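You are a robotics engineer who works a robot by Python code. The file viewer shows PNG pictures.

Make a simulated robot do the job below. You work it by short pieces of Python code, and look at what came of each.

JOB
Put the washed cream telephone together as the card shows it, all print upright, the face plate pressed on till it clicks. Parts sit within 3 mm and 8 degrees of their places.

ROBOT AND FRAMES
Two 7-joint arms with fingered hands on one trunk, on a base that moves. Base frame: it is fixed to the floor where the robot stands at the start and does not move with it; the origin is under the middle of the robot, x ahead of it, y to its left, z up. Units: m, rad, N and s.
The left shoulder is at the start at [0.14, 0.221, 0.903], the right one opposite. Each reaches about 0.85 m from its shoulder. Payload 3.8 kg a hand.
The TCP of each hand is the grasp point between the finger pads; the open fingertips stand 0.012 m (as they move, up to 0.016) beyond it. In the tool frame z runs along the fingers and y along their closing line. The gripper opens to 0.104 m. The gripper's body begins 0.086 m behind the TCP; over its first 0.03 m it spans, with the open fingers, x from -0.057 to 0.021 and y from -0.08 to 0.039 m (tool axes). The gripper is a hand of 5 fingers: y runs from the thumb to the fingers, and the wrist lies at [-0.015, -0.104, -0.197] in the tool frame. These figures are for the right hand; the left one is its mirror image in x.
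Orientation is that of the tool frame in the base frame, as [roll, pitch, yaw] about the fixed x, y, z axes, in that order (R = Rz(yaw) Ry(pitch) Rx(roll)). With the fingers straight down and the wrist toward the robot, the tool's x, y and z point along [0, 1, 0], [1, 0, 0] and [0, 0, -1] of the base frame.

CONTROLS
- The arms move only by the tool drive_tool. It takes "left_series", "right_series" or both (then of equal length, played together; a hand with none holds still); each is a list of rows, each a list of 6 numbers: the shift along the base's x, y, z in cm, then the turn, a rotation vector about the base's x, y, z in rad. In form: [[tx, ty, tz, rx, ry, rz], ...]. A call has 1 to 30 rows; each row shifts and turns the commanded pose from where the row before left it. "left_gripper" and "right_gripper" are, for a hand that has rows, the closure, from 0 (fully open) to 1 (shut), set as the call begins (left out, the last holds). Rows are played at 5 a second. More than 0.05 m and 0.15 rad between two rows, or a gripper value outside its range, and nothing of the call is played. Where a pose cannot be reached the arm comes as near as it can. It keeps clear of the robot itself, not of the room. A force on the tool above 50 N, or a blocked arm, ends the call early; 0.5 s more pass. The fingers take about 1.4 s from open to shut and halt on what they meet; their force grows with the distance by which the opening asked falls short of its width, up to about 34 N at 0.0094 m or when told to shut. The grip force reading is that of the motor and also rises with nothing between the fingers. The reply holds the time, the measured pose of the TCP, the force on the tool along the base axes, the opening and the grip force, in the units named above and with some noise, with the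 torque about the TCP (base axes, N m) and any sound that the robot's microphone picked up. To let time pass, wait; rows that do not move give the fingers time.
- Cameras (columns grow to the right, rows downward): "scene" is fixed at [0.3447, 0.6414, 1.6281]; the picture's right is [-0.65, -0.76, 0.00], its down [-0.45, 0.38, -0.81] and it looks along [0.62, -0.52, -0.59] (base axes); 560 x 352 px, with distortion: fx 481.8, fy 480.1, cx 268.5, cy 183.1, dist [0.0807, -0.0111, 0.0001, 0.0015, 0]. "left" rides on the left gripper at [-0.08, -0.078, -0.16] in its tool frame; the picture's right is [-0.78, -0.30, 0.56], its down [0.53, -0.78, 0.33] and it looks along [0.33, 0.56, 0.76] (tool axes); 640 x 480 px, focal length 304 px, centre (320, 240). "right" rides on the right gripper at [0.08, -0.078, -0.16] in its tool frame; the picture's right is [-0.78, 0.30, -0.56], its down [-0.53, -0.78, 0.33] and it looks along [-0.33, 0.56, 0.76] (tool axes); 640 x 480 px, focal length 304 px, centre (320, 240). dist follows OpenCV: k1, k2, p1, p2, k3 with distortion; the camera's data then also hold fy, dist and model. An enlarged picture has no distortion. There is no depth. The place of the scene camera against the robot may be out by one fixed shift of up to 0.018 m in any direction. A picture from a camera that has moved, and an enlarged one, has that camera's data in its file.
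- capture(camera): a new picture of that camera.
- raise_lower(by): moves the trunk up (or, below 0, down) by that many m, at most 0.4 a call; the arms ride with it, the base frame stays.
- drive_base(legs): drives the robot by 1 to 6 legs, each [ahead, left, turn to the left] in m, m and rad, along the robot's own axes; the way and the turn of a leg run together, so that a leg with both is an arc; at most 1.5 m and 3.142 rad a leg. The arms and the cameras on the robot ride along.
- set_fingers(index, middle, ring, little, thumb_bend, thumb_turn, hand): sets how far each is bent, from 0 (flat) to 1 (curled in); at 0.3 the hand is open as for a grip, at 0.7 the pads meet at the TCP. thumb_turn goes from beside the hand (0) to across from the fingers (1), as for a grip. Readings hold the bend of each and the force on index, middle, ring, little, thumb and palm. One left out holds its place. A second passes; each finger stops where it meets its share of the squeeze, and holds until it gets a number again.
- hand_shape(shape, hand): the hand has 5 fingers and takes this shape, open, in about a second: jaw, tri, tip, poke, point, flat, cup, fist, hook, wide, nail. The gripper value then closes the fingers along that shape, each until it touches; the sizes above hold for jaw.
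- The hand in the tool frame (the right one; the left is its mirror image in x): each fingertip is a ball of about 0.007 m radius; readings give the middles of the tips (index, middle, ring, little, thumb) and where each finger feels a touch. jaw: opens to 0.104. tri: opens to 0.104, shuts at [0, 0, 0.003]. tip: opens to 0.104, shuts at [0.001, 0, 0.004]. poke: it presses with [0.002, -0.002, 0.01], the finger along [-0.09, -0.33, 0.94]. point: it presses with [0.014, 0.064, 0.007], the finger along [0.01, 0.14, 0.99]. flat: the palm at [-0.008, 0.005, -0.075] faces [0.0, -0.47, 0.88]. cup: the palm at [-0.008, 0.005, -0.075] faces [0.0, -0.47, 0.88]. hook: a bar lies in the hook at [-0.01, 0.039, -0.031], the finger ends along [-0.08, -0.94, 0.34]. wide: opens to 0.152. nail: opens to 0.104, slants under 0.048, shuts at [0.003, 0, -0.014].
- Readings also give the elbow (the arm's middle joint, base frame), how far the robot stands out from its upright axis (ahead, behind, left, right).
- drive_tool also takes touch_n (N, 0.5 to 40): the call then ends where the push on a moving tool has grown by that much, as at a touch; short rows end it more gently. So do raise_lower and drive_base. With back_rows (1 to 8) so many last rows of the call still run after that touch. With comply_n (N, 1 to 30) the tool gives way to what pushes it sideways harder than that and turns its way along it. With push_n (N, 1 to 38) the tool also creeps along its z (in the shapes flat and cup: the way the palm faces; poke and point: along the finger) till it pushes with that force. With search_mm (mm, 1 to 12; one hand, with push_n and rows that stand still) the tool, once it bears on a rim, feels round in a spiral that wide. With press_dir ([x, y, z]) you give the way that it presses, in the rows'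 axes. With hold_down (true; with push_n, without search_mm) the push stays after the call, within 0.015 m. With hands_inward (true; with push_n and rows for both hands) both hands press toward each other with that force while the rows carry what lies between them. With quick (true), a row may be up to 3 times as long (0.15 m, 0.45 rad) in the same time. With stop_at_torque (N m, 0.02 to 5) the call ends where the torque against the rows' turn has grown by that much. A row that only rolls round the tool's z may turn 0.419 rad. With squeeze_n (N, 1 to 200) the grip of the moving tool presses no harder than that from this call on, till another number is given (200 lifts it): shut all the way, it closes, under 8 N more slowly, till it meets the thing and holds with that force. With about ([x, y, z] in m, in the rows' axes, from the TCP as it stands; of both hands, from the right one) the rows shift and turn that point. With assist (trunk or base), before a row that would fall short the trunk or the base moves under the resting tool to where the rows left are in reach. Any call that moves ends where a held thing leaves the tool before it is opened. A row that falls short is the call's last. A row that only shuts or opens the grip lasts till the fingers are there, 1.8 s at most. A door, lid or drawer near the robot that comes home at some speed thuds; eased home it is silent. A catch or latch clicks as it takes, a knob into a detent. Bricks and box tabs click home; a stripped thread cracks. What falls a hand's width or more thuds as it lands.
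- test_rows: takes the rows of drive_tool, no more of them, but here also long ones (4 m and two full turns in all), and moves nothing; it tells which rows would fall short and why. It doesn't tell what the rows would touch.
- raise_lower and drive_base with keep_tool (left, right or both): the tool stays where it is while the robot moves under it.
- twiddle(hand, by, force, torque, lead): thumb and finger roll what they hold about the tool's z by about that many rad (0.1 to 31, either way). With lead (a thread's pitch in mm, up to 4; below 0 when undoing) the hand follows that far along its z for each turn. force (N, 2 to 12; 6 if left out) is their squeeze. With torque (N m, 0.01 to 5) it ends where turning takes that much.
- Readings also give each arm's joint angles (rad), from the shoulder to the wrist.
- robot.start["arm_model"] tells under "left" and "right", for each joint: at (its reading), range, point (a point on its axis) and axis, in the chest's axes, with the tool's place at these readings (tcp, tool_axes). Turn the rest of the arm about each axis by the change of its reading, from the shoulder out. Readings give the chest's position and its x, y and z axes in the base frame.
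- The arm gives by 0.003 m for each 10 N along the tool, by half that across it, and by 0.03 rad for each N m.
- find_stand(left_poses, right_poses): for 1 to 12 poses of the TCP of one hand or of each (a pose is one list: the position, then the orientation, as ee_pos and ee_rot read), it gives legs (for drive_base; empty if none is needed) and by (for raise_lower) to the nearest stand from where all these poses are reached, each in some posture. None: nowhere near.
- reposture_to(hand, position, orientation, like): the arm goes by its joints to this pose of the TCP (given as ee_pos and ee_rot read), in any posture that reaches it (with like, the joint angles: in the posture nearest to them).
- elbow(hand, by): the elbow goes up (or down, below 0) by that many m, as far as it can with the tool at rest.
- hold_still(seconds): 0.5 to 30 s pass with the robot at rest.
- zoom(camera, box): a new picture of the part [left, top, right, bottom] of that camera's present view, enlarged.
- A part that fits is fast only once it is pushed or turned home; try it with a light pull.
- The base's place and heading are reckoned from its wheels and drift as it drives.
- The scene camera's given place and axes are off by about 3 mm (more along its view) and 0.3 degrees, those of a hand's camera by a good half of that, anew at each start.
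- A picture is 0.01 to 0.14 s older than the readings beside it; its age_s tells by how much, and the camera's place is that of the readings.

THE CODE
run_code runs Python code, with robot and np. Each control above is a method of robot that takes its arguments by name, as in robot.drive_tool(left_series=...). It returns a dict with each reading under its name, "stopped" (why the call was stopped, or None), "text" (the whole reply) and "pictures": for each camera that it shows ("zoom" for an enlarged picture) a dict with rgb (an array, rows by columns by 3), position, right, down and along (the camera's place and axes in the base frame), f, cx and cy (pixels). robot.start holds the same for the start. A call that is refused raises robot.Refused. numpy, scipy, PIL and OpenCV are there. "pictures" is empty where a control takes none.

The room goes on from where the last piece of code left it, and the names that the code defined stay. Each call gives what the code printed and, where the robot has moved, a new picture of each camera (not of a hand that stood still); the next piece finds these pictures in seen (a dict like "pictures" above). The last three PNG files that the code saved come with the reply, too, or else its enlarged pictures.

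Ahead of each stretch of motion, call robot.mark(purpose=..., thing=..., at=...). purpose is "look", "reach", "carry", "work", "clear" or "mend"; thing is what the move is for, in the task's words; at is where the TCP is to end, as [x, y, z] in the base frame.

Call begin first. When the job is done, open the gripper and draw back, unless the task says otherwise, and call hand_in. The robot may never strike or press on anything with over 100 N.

Request:
begin()

```text
The code runs in /workdir/runs/start0.
time: 0.0
left_ee_pos: [0.4755, 0.1707, 1.1357]
left_ee_rot: [-3.141, 0.0, 1.572]
left_wrist_force: [-0.7, -0.1, 0.6]
left_ft_torque: [-0.04, 0.0, 0.01]
left_gripper_width: 0.1038
left_grip_force: 0.0
left_shape: jaw
left_bend: [0.3, 0.3, 0.3, 0.3, 0.3, 0.97]
left_finger forces: [0.1, 0.0, 0.1, 0.0, 0.1, 0.0]
left_fingertips: [[-0.0065, 0.0581, 0.0033], [0.0113, 0.0593, 0.0037], [0.0278, 0.0601, -0.0001], [0.0434, 0.0572, -0.0188], [-0.0005, -0.0588, 0.0015]]
left_joint angles: [2.922, 0.716, -1.281, 1.52, 1.733, -2.011, 0.867]
left_elbow: [0.2875, 0.3919, 1.0906]
right_ee_pos: [0.4629, -0.1796, 1.0942]
right_ee_rot: [-3.139, -0.001, 1.571]
right_wrist_force: [0.2, 0.0, 0.6]
right_ft_torque: [0.02, 0.04, 0.0]
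right_gripper_width: 0.1036
right_grip_force: 0.0
right_shape: jaw
right_bend: [0.3, 0.3, 0.3, 0.3, 0.3, 0.97]
right_finger forces: [0.0, 0.1, 0.0, 0.0, 0.1, 0.1]
right_fingertips: [[0.0063, 0.0572, 0.0027], [-0.0115, 0.0586, 0.0043], [-0.0278, 0.0589, -0.0006], [-0.0432, 0.0571, -0.0186], [-0.0005, -0.0584, 0.0018]]
right_joint angles: [2.812, 0.827, -1.194, 1.73, -1.408, 2.011, -2.189]
right_elbow: [0.2904, -0.4184, 1.0603]
trunk travel left (down, up): [-0.025, 0.431]
robot x, y, heading: [-0.0016, -0.0006, -0.002]
stands out: [0.552, 0.316, 0.466, 0.493]
chest position: [0.1049, -0.0007, 0.9227]
chest axes: [[0.8861, 0.0, -0.4635], [0.0, 1.0, 0.0], [0.4635, 0.0, 0.8861]]
at 0 s; pictures: scene, right, left
```

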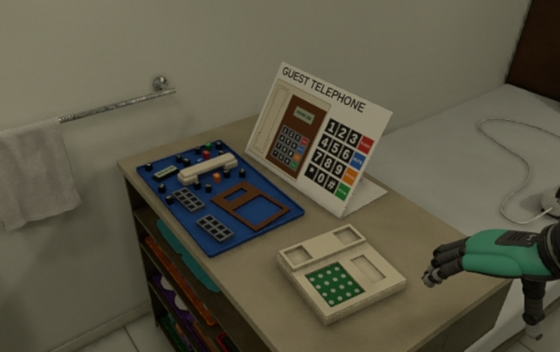

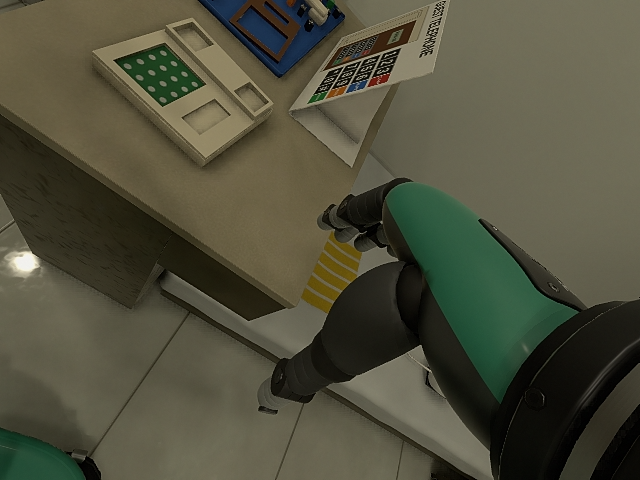

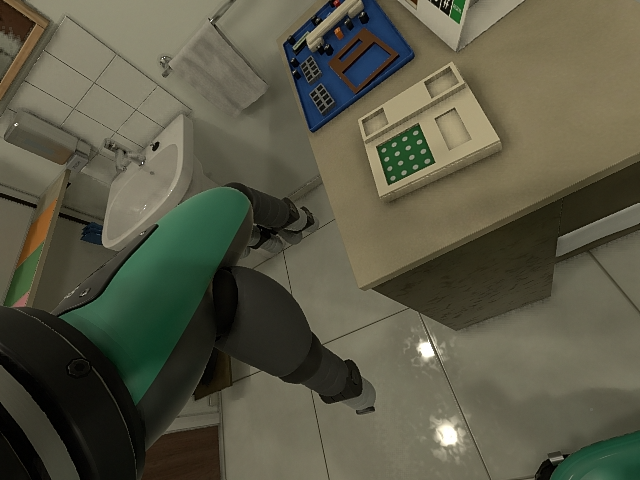

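```python
import numpy as np, cv2, json
from PIL import Image
print(robot.start.keys())
for k,v in robot.start['pictures'].items():
    print(k,{a:(b if a!='rgb' else b.shape) for a,b in v.items()})
print(robot.start['arm_model'])
a=robot.zoom(camera='scene',box=[235,55,405,225])
b=robot.zoom(camera='scene',box=[130,130,310,265])
c=robot.zoom(camera='scene',box=[270,215,415,330])
for r in (a,b,c):
    print({k:(v if k!='rgb' else v.shape) for k,v in r['pictures']['zoom'].items()})
```

```text
dict_keys(['stopped', 'text', 'time', 'left_ee_pos', 'left_ee_rot', 'left_wrist_force', 'left_ft_torque', 'left_gripper_width', 'left_grip_force', 'left_shape', 'left_bend', 'left_finger forces', 'left_fingertips', 'left_joint angles', 'left_elbow', 'right_ee_pos', 'right_ee_rot', 'right_wrist_force', 'right_ft_torque', 'right_gripper_width', 'right_grip_force', 'right_shape', 'right_bend', 'right_finger forces', 'right_fingertips', 'right_joint angles', 'right_elbow', 'trunk travel left (down, up)', 'robot x, y, heading', 'stands out', 'chest position', 'chest axes', 'pictures', 'arm_model'])
scene {'position': array([0.3447, 0.6414, 1.6281]), 'right': array([-0.6481, -0.7615,  0.    ]), 'down': array([-0.4472,  0.3806, -0.8094]), 'along': array([ 0.6164, -0.5246, -0.5872]), 'f': 481.8, 'cx': 268.5, 'cy': 183.1, 'fy': 480.1, 'dist': array([ 0.0807, -0.0111,  0.0001,  0.0015,  0.    ]), 'model': 'radial', 'age_s': 0.102, 'rgb': (352, 560, 3)}
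right {'position': array([ 0.3855, -0.0994,  1.2563]), 'right': array([ 0.2964, -0.7768,  0.5556]), 'down': array([-0.777 , -0.5343, -0.3327]), 'along': array([ 0.5553, -0.3331, -0.762 ]), 'f': 303.8, 'cx': 320.0, 'cy': 240.0, 'age_s': 0.077, 'rgb': (480, 640, 3)}
left {'position': array([0.3984, 0.0895, 1.2977]), 'right': array([-0.2964, -0.7764, -0.5562]), 'down': array([-0.7769,  0.5348, -0.3324]), 'along': array([ 0.5555,  0.3336, -0.7616]), 'f': 303.8, 'cx': 320.0, 'cy': 240.0, 'age_s': 0.084, 'rgb': (480, 640, 3)}
{'left': {'at': [2.92168, 0.71541, -1.28177, 1.52071, 1.73311, -2.0101, 0.86673], 'range': [[-1.15192, 2.96706], [-0.40143, 2.56563], [-2.56563, 2.56563], [0.03491, 2.51327], [-2.86234, 2.86234], [-2.00713, 2.00713], [-3.00197, 3.00197]], 'point': [[0.0396, 0.1521, 0.0001], [0.0396, 0.2211, 0.0001], [0.054, 0.2786, 0.0647], [0.0834, 0.3913, 0.2352], [0.0745, 0.3393, 0.3307], [0.0449, 0.1855, 0.4894], [0.0946, 0.1855, 0.4659]], 'axis': [[0.0, -1.0, 0.0], [-0.976, 0.0, 0.2178], [-0.1644, -0.656, -0.7367], [0.9762, -0.2151, -0.0263], [0.1328, 0.6897, -0.7118], [-0.3268, -0.6475, -0.6884], [-0.9034, 0.0, 0.4288]], 'slides': [False, False, False, False, False, False, False], 'tcp': [0.2288, 0.1705, 0.3631], 'tool_axes': [[-0.0001, 1.0, -0.0002], [0.8862, 0.0002, 0.4634], [0.4634, -0.0001, -0.8862]]}, 'right': {'at': [2.81225, 0.82816, -1.1945, 1.73014, -1.40831, 2.00992, -2.18829], 'range': [[-1.15192, 2.96706], [-0.40143, 2.56563], [-2.56563, 2.56563], [0.03491, 2.51327], [-2.86234, 2.86234], [-2.00713, 2.00713], [-3.00197, 3.00197]], 'point': [[0.0396, -0.1521, 0.0001], [0.0396, -0.2211, 0.0001], [0.0587, -0.2856, 0.0562], [0.0996, -0.4176, 0.2097], [0.0887, -0.3587, 0.3008], [0.0531, -0.1942, 0.4471], [0.1028, -0.1942, 0.4235]], 'axis': [[0.0, -1.0, 0.0], [0.9464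, 0.0, -0.3231], [0.2185, -0.7367, 0.64], [-0.9676, -0.2485, 0.0443], [-0.1595, 0.7379, 0.6558], [-0.3497, 0.579, -0.7365], [0.9034, 0.0001, -0.4288]], 'slides': [False, False, False, False, False, False, False], 'tcp': [0.2371, -0.1791, 0.3207], 'tool_axes': [[-0.0001, 1.0, 0.0001], [0.8861, 0.0001, 0.4634], [0.4634, 0.0001, -0.8861]]}}
{'position': array([0.3447, 0.6414, 1.6281]), 'right': array([-0.6481, -0.7615,  0.    ]), 'down': array([-0.4472,  0.3806, -0.8094]), 'along': array([ 0.6164, -0.5246, -0.5872]), 'f': 992.8, 'cx': 174.9, 'cy': 263.3, 'age_s': 0.102, 'rgb': (350, 560, 3)}
{'position': array([0.3447, 0.6414, 1.6281]), 'right': array([-0.6481, -0.7615,  0.    ]), 'down': array([-0.4472,  0.3806, -0.8094]), 'along': array([ 0.6164, -0.5246, -0.5872]), 'f': 1247.2, 'cx': 404.5, 'cy': 137.7, 'age_s': 0.102, 'rgb': (350, 560, 3)}
{'position': array([0.3447, 0.6414, 1.6281]), 'right': array([-0.6481, -0.7615,  0.    ]), 'down': array([-0.4472,  0.3806, -0.8094]), 'along': array([ 0.6164, -0.5246, -0.5872]), 'f': 1471.9, 'cx': 55.9, 'cy': -97.1, 'age_s': 0.102, 'rgb': (350, 560, 3)}
at 0 s; pictures: 002_zoom.png, 003_zoom.png, 004_zoom.png
```

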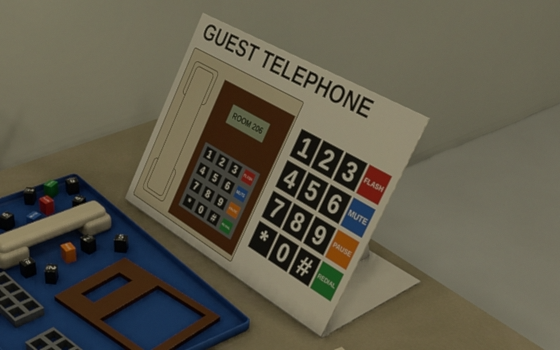

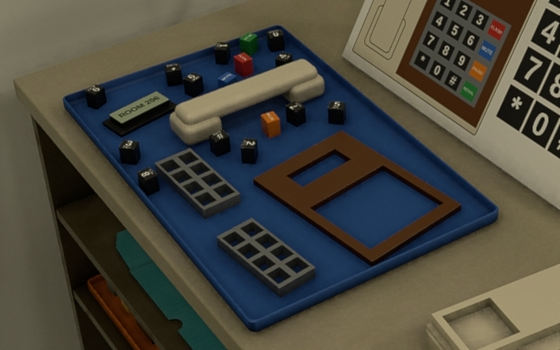

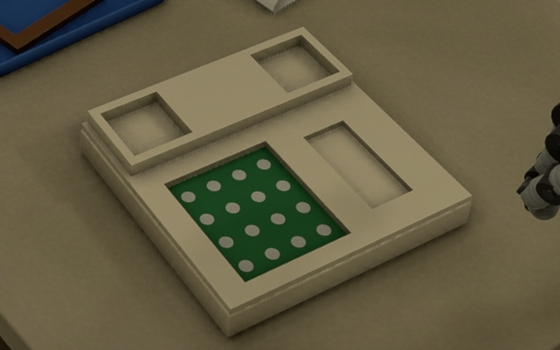

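```python
import os
def Z(cam,box,name=None,scale=2):
    r=robot.zoom(camera=cam,box=list(box))['pictures']['zoom']
    if name:
        im=cv2.resize(r['rgb'],None,fx=scale,fy=scale,interpolation=cv2.INTER_CUBIC)
        Image.fromarray(im).save(name+'.png')
    return r
S0=robot.start['pictures']
z1=Z('scene',[250,80,343,180],'a')
z2=Z('scene',[135,138,228,196],'b')
z3=Z('scene',[160,165,253,223],'c')
```

```text
at 0 s; pictures: a.png, b.png, c.png
```

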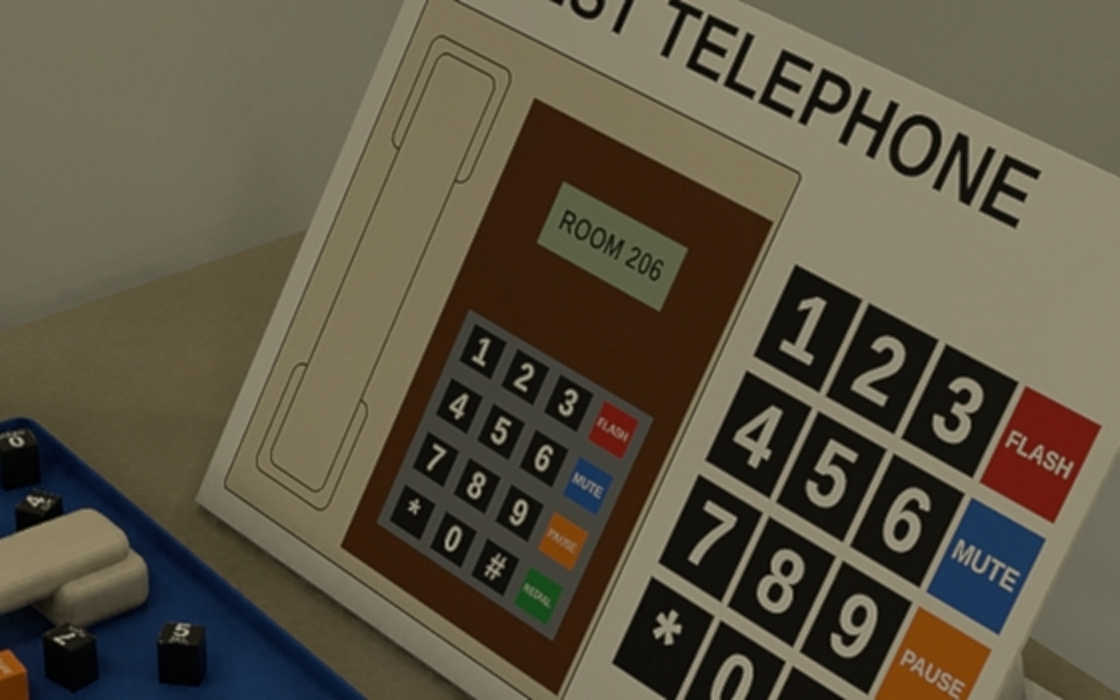

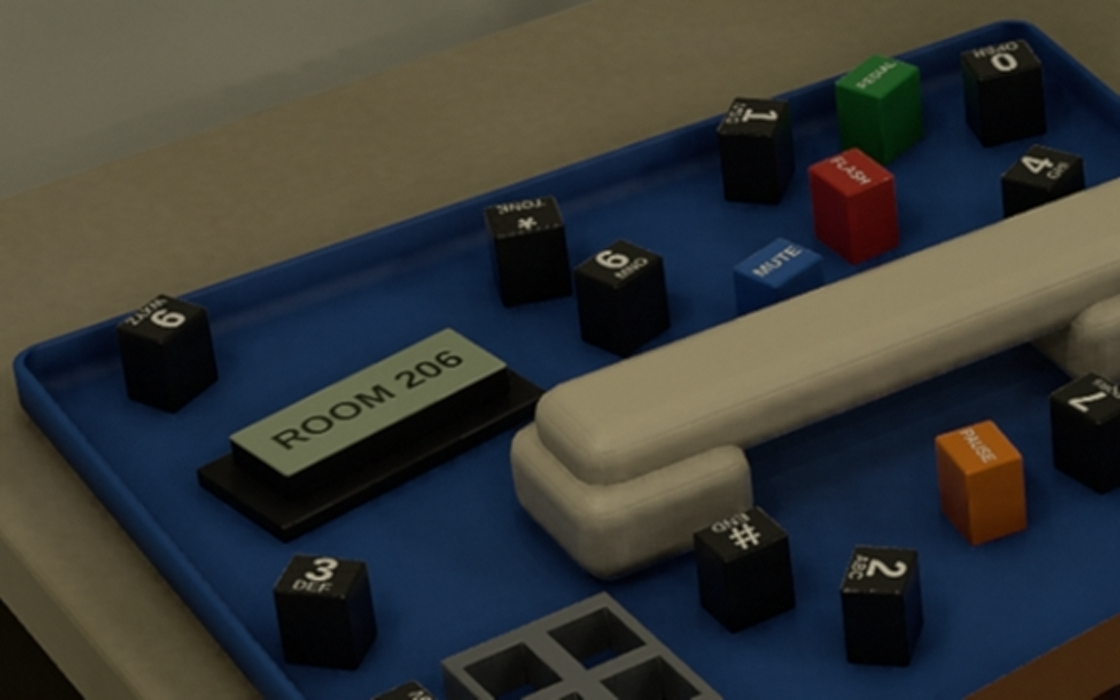

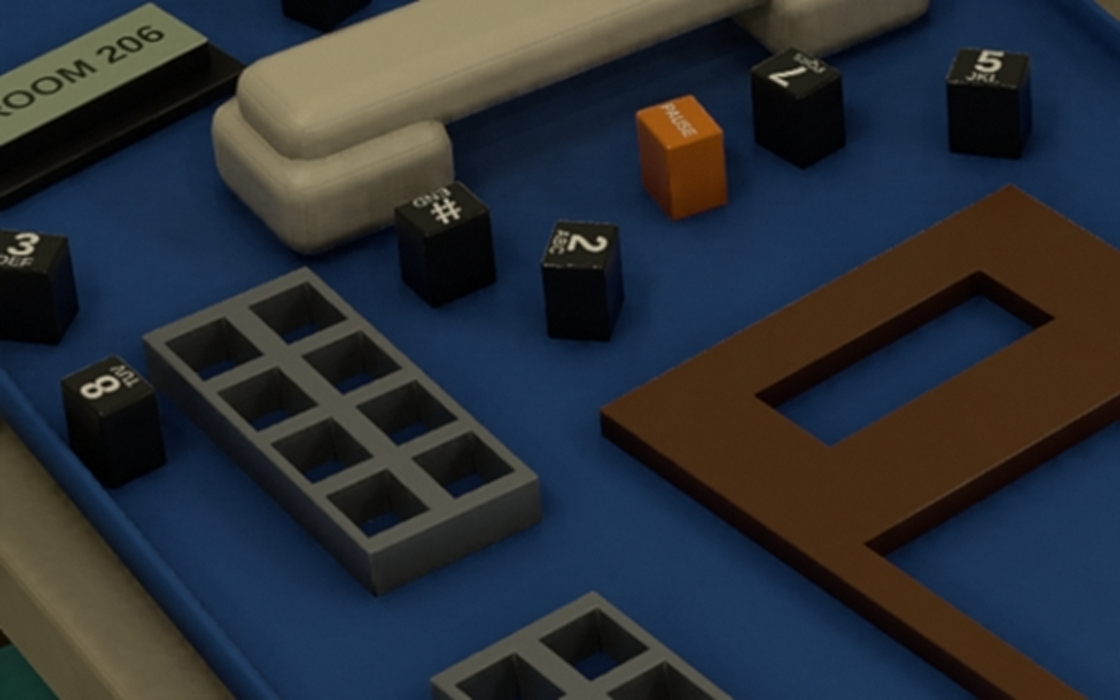

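```python
z4=Z('left',[350,55,510,205],'a')
z5=Z('right',[85,10,285,170],'b')
z6=Z('left',[275,0,425,135],'c')
for z in (z4,z5,z6): print({k:(v if k!='rgb' else v.shape) for k,v in z.items()})
```

```text
{'position': array([0.3984, 0.0895, 1.2977]), 'right': array([-0.2964, -0.7764, -0.5562]), 'down': array([-0.7769,  0.5348, -0.3324]), 'along': array([ 0.5555,  0.3336, -0.7616]), 'f': 972.1, 'cx': -32.0, 'cy': 592.0, 'age_s': 0.084, 'rgb': (480, 640, 3)}
{'position': array([ 0.3855, -0.0994,  1.2563]), 'right': array([ 0.2964, -0.7768,  0.5556]), 'down': array([-0.777 , -0.5343, -0.3327]), 'along': array([ 0.5553, -0.3331, -0.762 ]), 'f': 911.4, 'cx': 725.0, 'cy': 690.0, 'age_s': 0.077, 'rgb': (480, 640, 3)}
{'position': array([0.3984, 0.0895, 1.2977]), 'right': array([-0.2964, -0.7764, -0.5562]), 'down': array([-0.7769,  0.5348, -0.3324]), 'along': array([ 0.5555,  0.3336, -0.7616]), 'f': 1080.1, 'cx': 213.3, 'cy': 853.3, 'age_s': 0.084, 'rgb': (480, 640, 3)}
at 0 s; pictures: a.png, b.png, c.png
```

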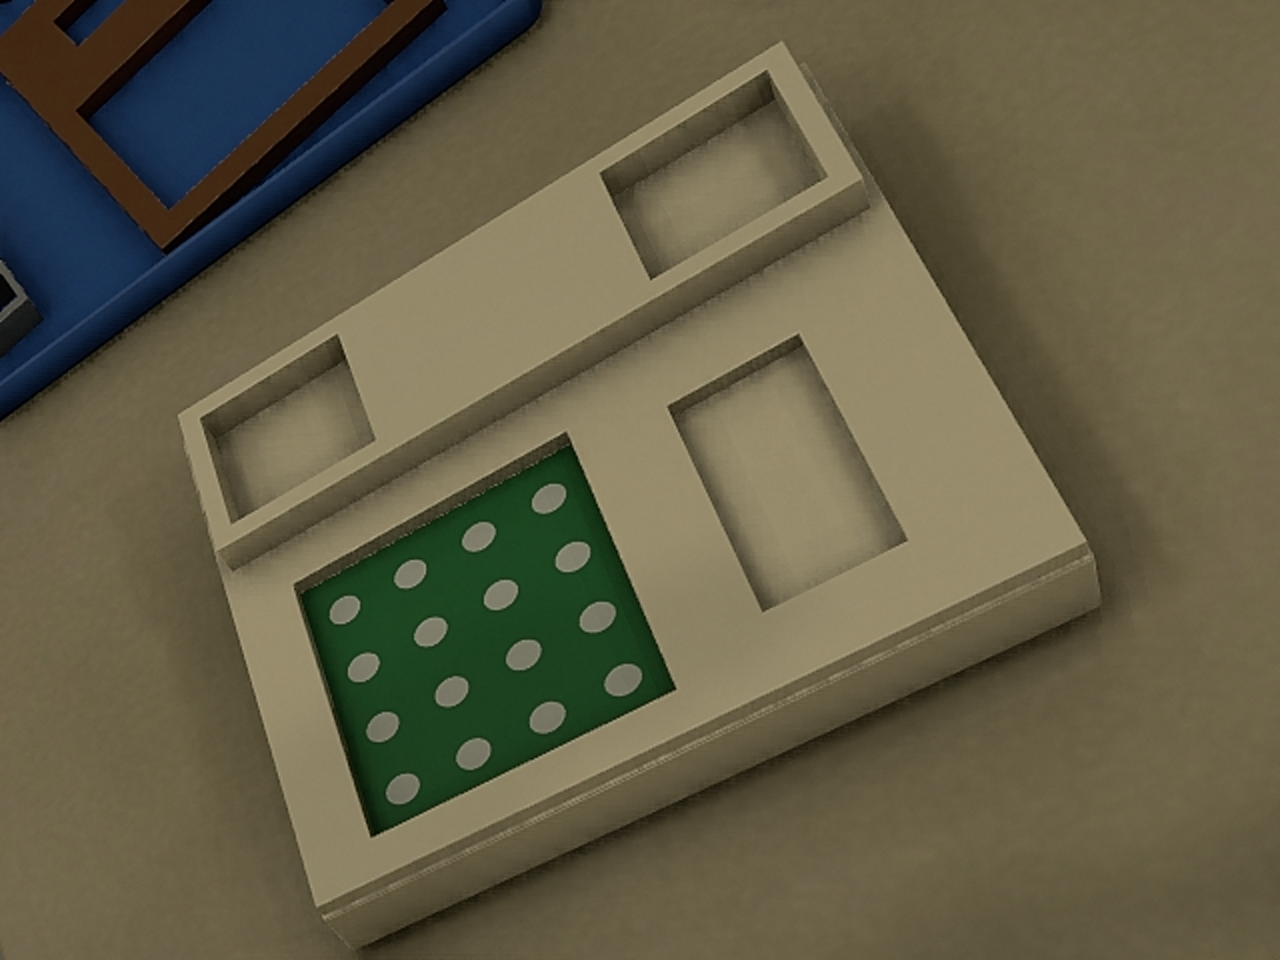

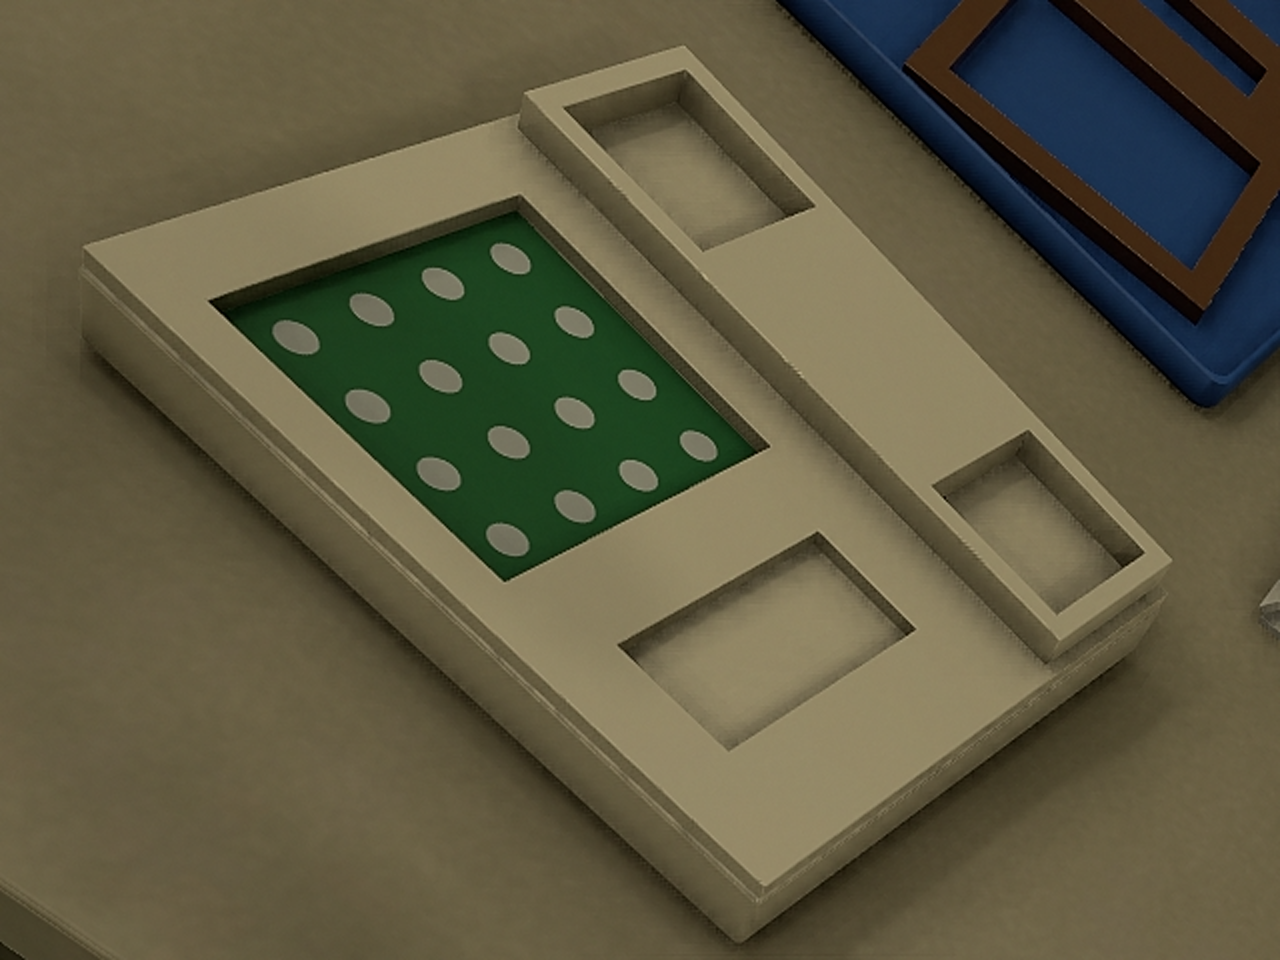

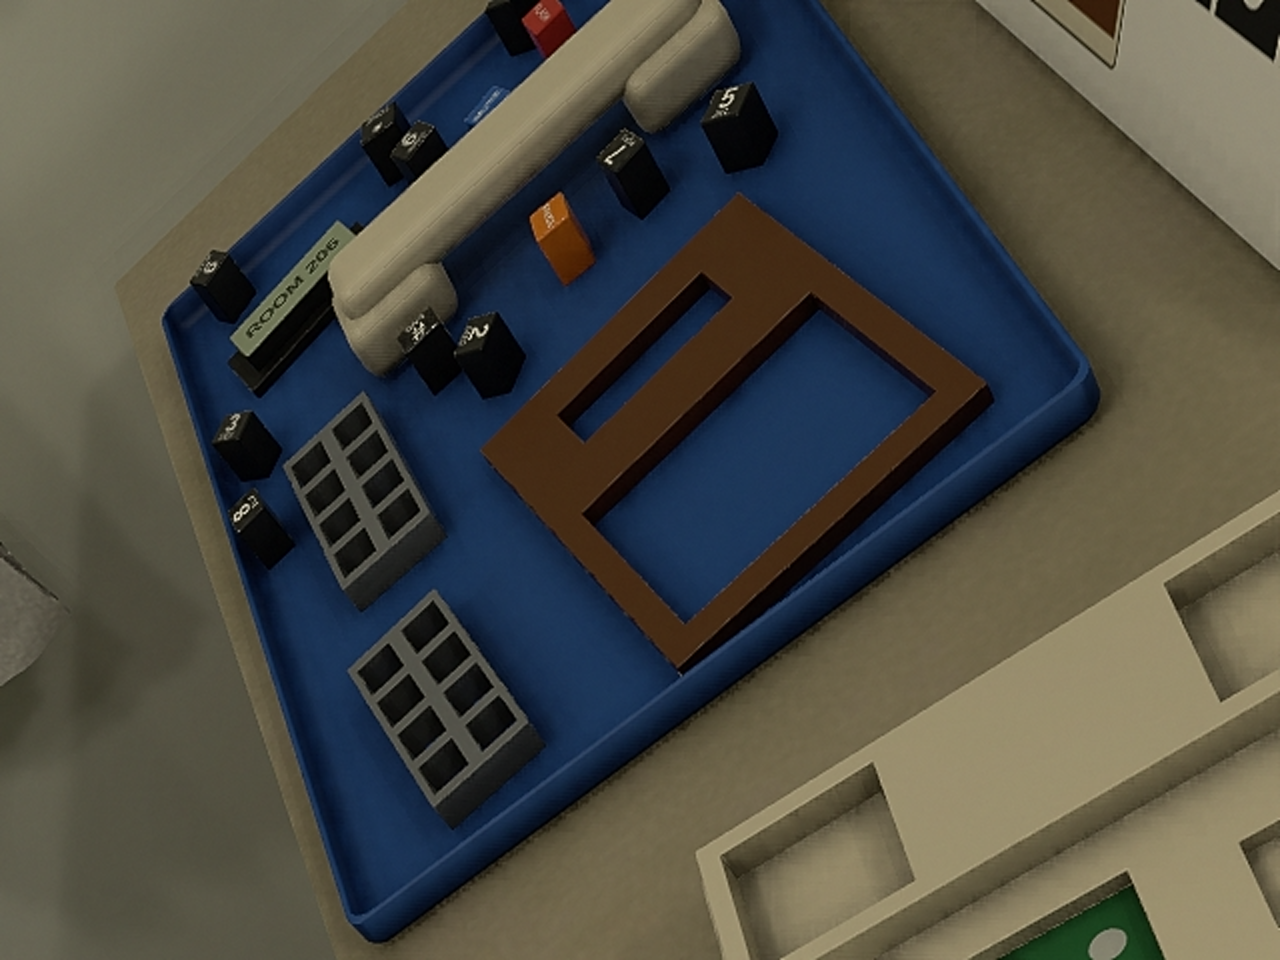

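```python
def ray(p,u,v,s=1):
    # u,v in picture scaled by s (pixel centres convention handled for scaled pictures)
    if s!=1:
        u=(u+0.5)/s-0.5; v=(v+0.5)/s-0.5
    x=(u-p['cx'])/p['f']; y=(v-p['cy'])/p.get('fy',p['f'])
    if 'dist' in p and p['dist'] is not None:
        q=cv2.undistortPoints(np.array([[[x,y]]],float),np.eye(3),np.array(p['dist']))[0,0]; x,y=q
    d=np.array(p['along'])+x*np.array(p['right'])+y*np.array(p['down'])
    return np.array(p['position'],float),d/np.linalg.norm(d)
def tri(rays):
    A=np.zeros((3,3));b=np.zeros(3)
    for o,d in rays:
        M=np.eye(3)-np.outer(d,d);A+=M;b+=M@o
    X=np.linalg.solve(A,b)
    return X,[round(1000*np.linalg.norm(np.cross(X-o,d)),1) for o,d in rays]
def onz(p,u,v,z,s=1):
    o,d=ray(p,u,v,s); return o+d*(z-o[2])/d[2]
def proj(p,X):
    X=np.atleast_2d(X)-np.array(p['position'])
    z=X@p['along'];x=X@p['right']/z;y=X@p['down']/z
    if 'dist' in p and p['dist'] is not None:
        k1,k2,p1,p2,k3=p['dist'];r2=x*x+y*y;g=1+k1*r2+k2*r2*r2+k3*r2**3
        x,y=x*g+2*p1*x*y+p2*(r2+2*x*x),y*g+p1*(r2+2*y*y)+2*p2*x*y
    return np.stack([p['cx']+p['f']*x,p['cy']+p.get('fy',p['f'])*y],1)
np.set_printoptions(precision=4,suppress=True,linewidth=160)
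zc=c['pictures']['zoom']
pts={'kp_BL':((294,584),(521,195),(165,184)),'kp_TL':((568,431),(770,447),(268,142)),'kp_TR':((677,689),(505,581),(350,234)),'kp_BR':((371,837),(207,301),(246,281)),
'd_BL':((667,407),(818,531),(304,137)),'d_TL':((801,333),(916,629),(344,121)),'d_TR':((908,540),(729,750),(412,190)),'d_BR':((763,611),(617,646),(372,208)),
'top_BR':((317,906),(84,246),(230,309)),'top_TR':((1087,541),(762,885),(471,197)),'cr_BL':((179,415),(684,45),(88,109)),'cr_TL':((783,41),(1172,561),(304,28)),
'bot_TR':((1100,604),(740,942),(468,225))}
for k,(l,r,s) in pts.items():
    X,e=tri([ray(z4,*l,2),ray(z5,*r,2)])
    X2,e2=tri([ray(z4,*l,2),ray(z5,*r,2),ray(zc,*s)])
    print(k,X,e,X2,e2, onz(zc,*s,X[2])-X)
```

```text
kp_BL [0.839  0.1049 0.8439] [np.float64(0.8), np.float64(0.8)] [0.8492 0.1059 0.8394] [np.float64(3.4), np.float64(5.0), np.float64(7.8)] [ 0.0162 -0.0009  0.    ]
kp_TL [0.8214 0.0195 0.844 ] [np.float64(0.8), np.float64(0.8)] [0.8301 0.0191 0.8403] [np.float64(3.1), np.float64(4.7), np.float64(7.3)] [ 0.0147 -0.0027  0.    ]
kp_TR [0.7249 0.0394 0.8438] [np.float64(0.6), np.float64(0.6)] [0.7328 0.0395 0.8394] [np.float64(3.4), np.float64(4.4), np.float64(7.3)] [ 0.0137 -0.0007  0.    ]
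kp_BR [0.7422 0.125  0.8437] [np.float64(1.0), np.float64(1.0)] [0.7495 0.1258 0.841 ] [np.float64(3.2), np.float64(5.1), np.float64(8.0)] [ 0.0147 -0.0017 -0.    ]
d_BL [ 0.8072 -0.0036  0.8432] [np.float64(0.6), np.float64(0.6)] [ 0.8155 -0.0045  0.8402] [np.float64(3.6), np.float64(4.9), np.float64(8.1)] [ 0.0156 -0.0045  0.    ]
d_TL [ 0.7987 -0.0393  0.8444] [np.float64(0.6), np.float64(0.6)] [ 0.8079 -0.0406  0.8401] [np.float64(3.5), np.float64(4.7), np.float64(7.6)] [ 0.0151 -0.0033  0.    ]
d_TR [ 0.7229 -0.0236  0.8433] [np.float64(0.5), np.float64(0.5)] [ 0.73   -0.0245  0.8403] [np.float64(3.5), np.float64(4.6), np.float64(7.8)] [ 0.014  -0.0034  0.    ]
d_BR [0.7301 0.0118 0.843 ] [np.float64(0.9), np.float64(0.9)] [0.7369 0.0113 0.8407] [np.float64(3.3), np.float64(5.1), np.float64(8.1)] [ 0.0145 -0.004   0.    ]
top_BR [0.7328 0.1475 0.8443] [np.float64(0.8), np.float64(0.8)] [0.7413 0.1492 0.8396] [np.float64(3.4), np.float64(4.8), np.float64(7.6)] [0.0145 0.0011 0.    ]
top_TR [ 0.692  -0.0502  0.8447] [np.float64(0.7), np.float64(0.7)] [ 0.6988 -0.0513  0.841 ] [np.float64(3.2), np.float64(4.4), np.float64(7.1)] [ 0.0128 -0.0023  0.    ]
cr_BL [0.9184 0.1055 0.8565] [np.float64(0.7), np.float64(0.7)] [0.9324 0.1066 0.8509] [np.float64(4.2), np.float64(5.7), np.float64(9.1)] [ 0.0207 -0.0015  0.    ]
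cr_TL [ 0.8808 -0.0847  0.8554] [np.float64(0.7), np.float64(0.7)] [ 0.8918 -0.087   0.8507] [np.float64(3.4), np.float64(4.9), np.float64(7.6)] [ 0.0166 -0.005   0.    ]
bot_TR [ 0.6936 -0.0513  0.8154] [np.float64(0.4), np.float64(0.4)] [ 0.6976 -0.052   0.8142] [np.float64(2.4), np.float64(3.3), np.float64(5.6)] [ 0.0096 -0.0033  0.    ]
at 0 s; pictures: none, as the robot has not moved
```

```python
def ortho(p,x0,x1,y0,y1,z,res=0.002,grid=0.1):
    # picture: up = +x, left = +y
    xs=np.arange(x1,x0,-res);ys=np.arange(y1,y0,-res)
    XX,YY=np.meshgrid(xs,ys,indexing='ij')
    P=np.stack([XX.ravel(),YY.ravel(),np.full(XX.size,z)],1)
    uv=proj(p,P)
    dep=(P-p['position'])@p['along']
    uv[dep<0.02]=-10
    im=cv2.remap(p['rgb'],uv[:,0].reshape(XX.shape).astype(np.float32),uv[:,1].reshape(XX.shape).astype(np.float32),cv2.INTER_CUBIC)
    im=np.ascontiguousarray(im)
    if grid:
        for x in np.arange(np.ceil(x0/grid)*grid,x1,grid):
            r=int((x1-x)/res);cv2.line(im,(0,r),(im.shape[1],r),(255,255,0),1);cv2.putText(im,'%.2f'%x,(2,r-2),0,0.4,(255,255,255))
        for y in np.arange(np.ceil(y0/grid)*grid,y1,grid):
            cc=int((y1-y)/res);cv2.line(im,(cc,0),(cc,im.shape[0]),(255,255,0),1);cv2.putText(im,'%.2f'%y,(cc+2,12),0,0.4,(255,255,255))
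    return im
def save(im,n): Image.fromarray(im).save(n+'.png')
save(ortho(S0['scene'],0.4,1.7,-0.6,0.7,0.815,0.0015),'a')
save(ortho(S0['left'],-0.5,2.0,-0.8,2.0,0.0,0.003,0.25),'b')
save(cv2.resize(S0['left']['rgb'],None,fx=2,fy=2,interpolation=cv2.INTER_CUBIC),'c')
```

```text
at 0 s; pictures: a.png, b.png, c.png
```

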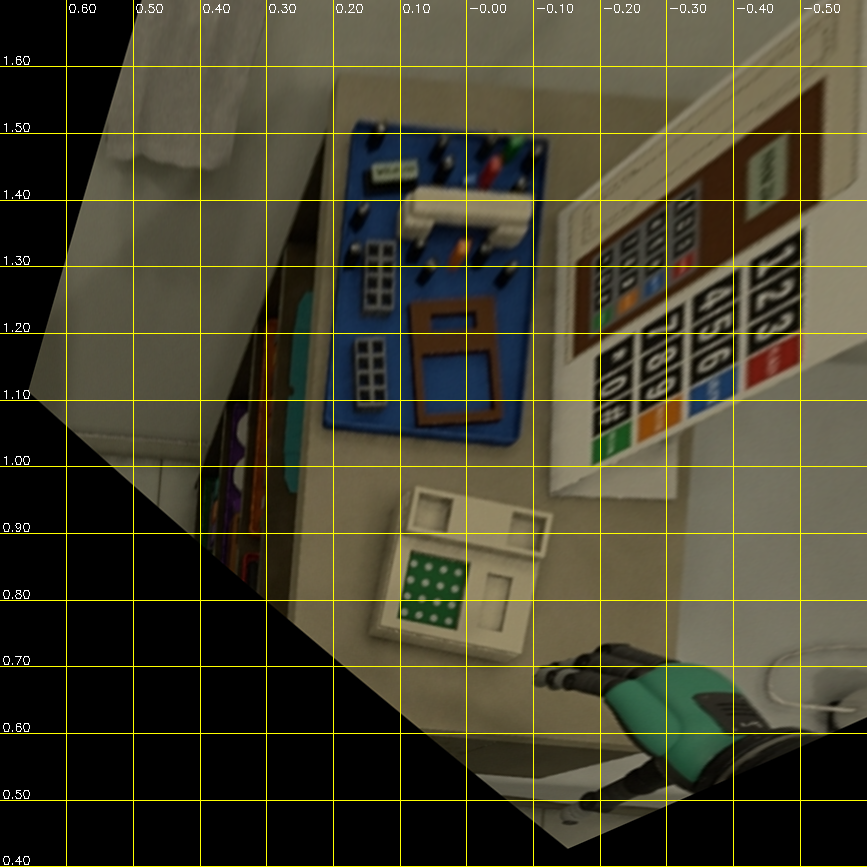

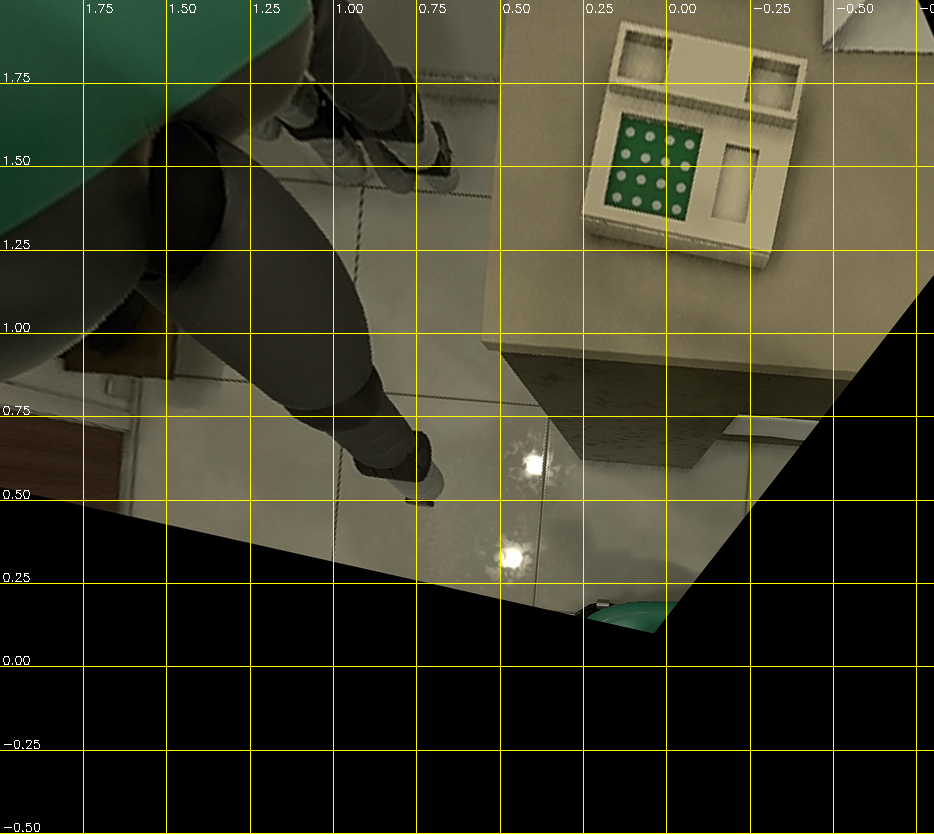

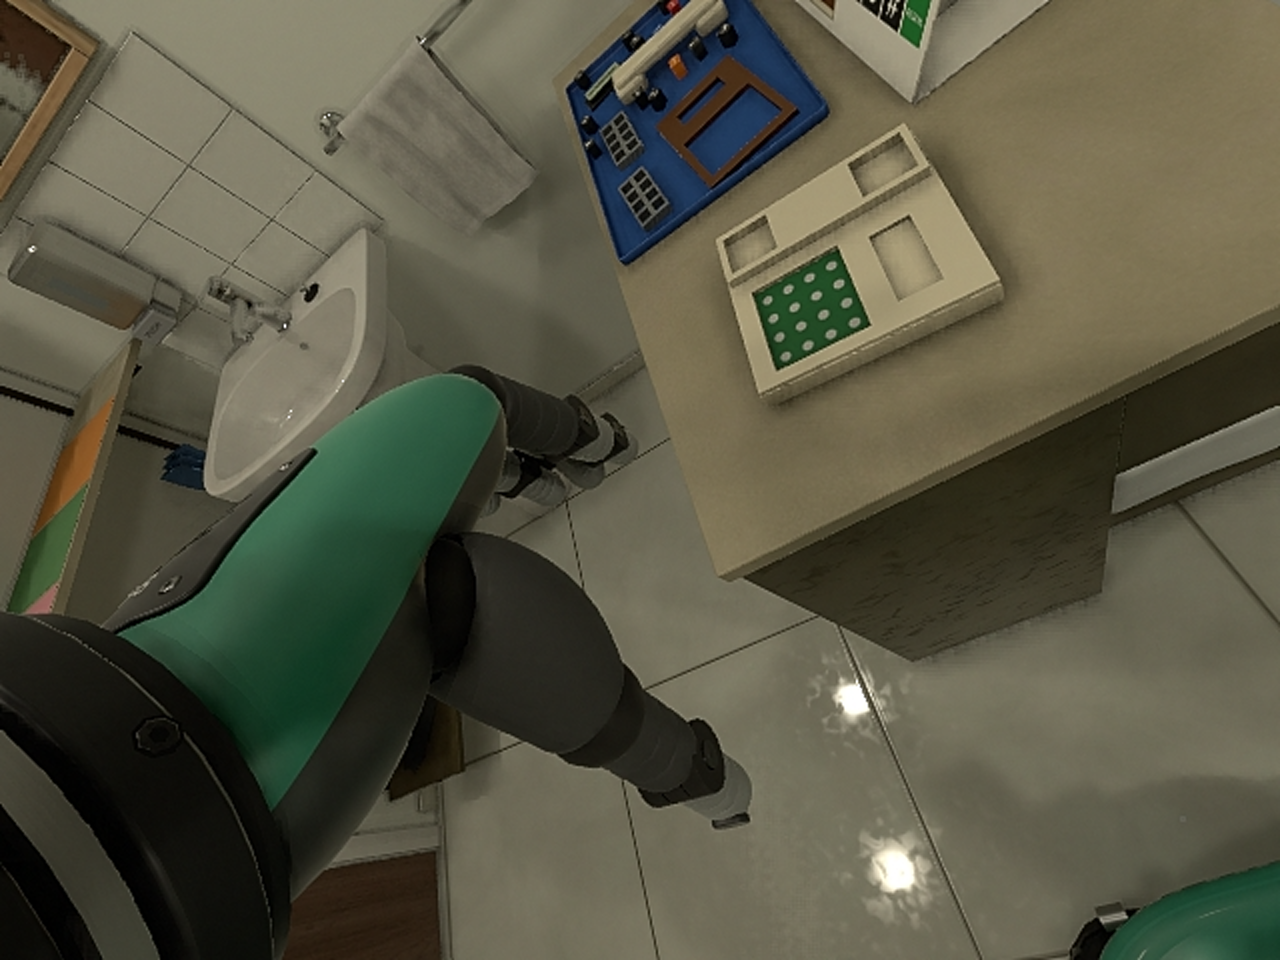

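```python
L=S0['left']
for n,uv in dict(sinkBR=(368,228),sinkFL=(215,492),sinkFR=(370,390),sinkBL=(222,370)).items():
    print(n,[onz(L,*uv,z,2) for z in (0.8,0.85,0.9)])
for n,uv in dict(base1=(580,388),base2=(635,358),box=(463,770),box2=(390,800),door=(440,850),door2=(447,955),tb1=(912,660),tb2=(1102,592)).items():
    print(n,onz(L,*uv,0,2))
for n,uv in dict(tFR=(722,574),tFL=(552,80),shelf=(135,343),shelf2=(50,610)).items():
    print(n,[onz(L,*uv,z,2) for z in (0.815,1.0)])
# towel rail
print(tri([ray(L,335,125,2)]+[ray(L,335,125,2)]) if False else '', onz(L,335,140,0.9,2), onz(S0['scene'],165,92,0.9))
def P(x,y,z,yaw): return [x,y,z,np.pi,0,yaw]
h=-1.65+np.pi/2
for poses in ([P(0.79,0.07,0.87,h),P(1.48,0.14,0.84,h),P(1.46,-0.1,0.84,h)],[P(0.79,0.07,0.87,h),P(0.79,0.07,0.87,h-1.5),P(1.48,0.14,0.84,h),P(1.46,-0.1,0.84,h),P(1.46,-0.1,0.84,h-1.0)]):
    r=robot.find_stand(left_poses=poses); print(r)
```

```text
sinkBR [array([1.7441, 0.701 , 0.8   ]), array([1.6089, 0.6396, 0.85  ]), array([1.4737, 0.5782, 0.9   ])]
sinkFL [array([1.3827, 1.2568, 0.8   ]), array([1.2838, 1.1395, 0.85  ]), array([1.185 , 1.0222, 0.9   ])]
sinkFR [array([1.259, 0.732, 0.8  ]), array([1.1726, 0.6674, 0.85  ]), array([1.0861, 0.6029, 0.9   ])]
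sinkBL [array([1.8082, 1.2962, 0.8   ]), array([1.6666, 1.1749, 0.85  ]), array([1.525 , 1.0537, 0.9   ])]
base1 [1.7905 0.7417 0.    ]
base2 [1.7437 0.5276 0.    ]
box [0.8642 1.4861 0.    ]
box2 [0.8924 1.8053 0.    ]
door [0.6992 1.6115 0.    ]
door2 [0.4648 1.6247 0.    ]
tb1 [0.625  0.2589 0.    ]
tb2 [ 0.5941 -0.0751  0.    ]
tFR [array([0.6139, 0.2591, 0.815 ]), array([0.5313, 0.1941, 1.    ])]
tFL [array([1.5602, 0.188 , 0.815 ]), array([1.1149, 0.1503, 1.    ])]
shelf [array([2.5091, 1.9425, 0.815 ]), array([1.7001, 1.2323, 1.    ])]
shelf2 [array([1.5195, 2.0774, 0.815 ]), array([1.0898, 1.3155, 1.    ])]
 [1.9317 0.6602 0.9   ] [ 1.7511 -0.0853  0.9   ]
{'stopped': None, 'text': 'legs: [[1.05, 0.6, 0.0], [0.0, 0.0, -1.571]]\nby: 0.0', 'legs': [[1.05, 0.6, 0.0], [0.0, 0.0, -1.571]], 'by': 0.0, 'pictures': {}}
{'stopped': None, 'text': 'legs: None\nby: None', 'legs': None, 'by': None, 'pictures': {}}
at 0 s; pictures: scene
```

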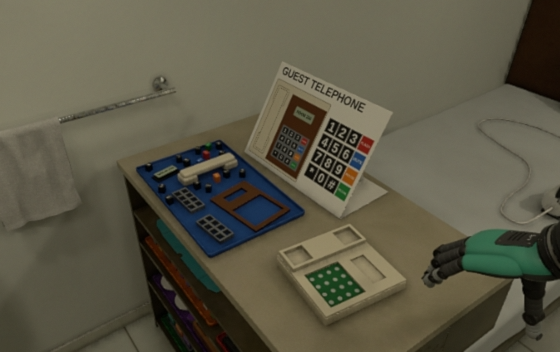

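```python
_=Z('left',[0,100,260,300],'a')
_=Z('left',[120,300,360,480],'b')
_=Z('scene',[0,60,280,352],'c')
```

```text
at 0 s; pictures: a.png, b.png, c.png
```

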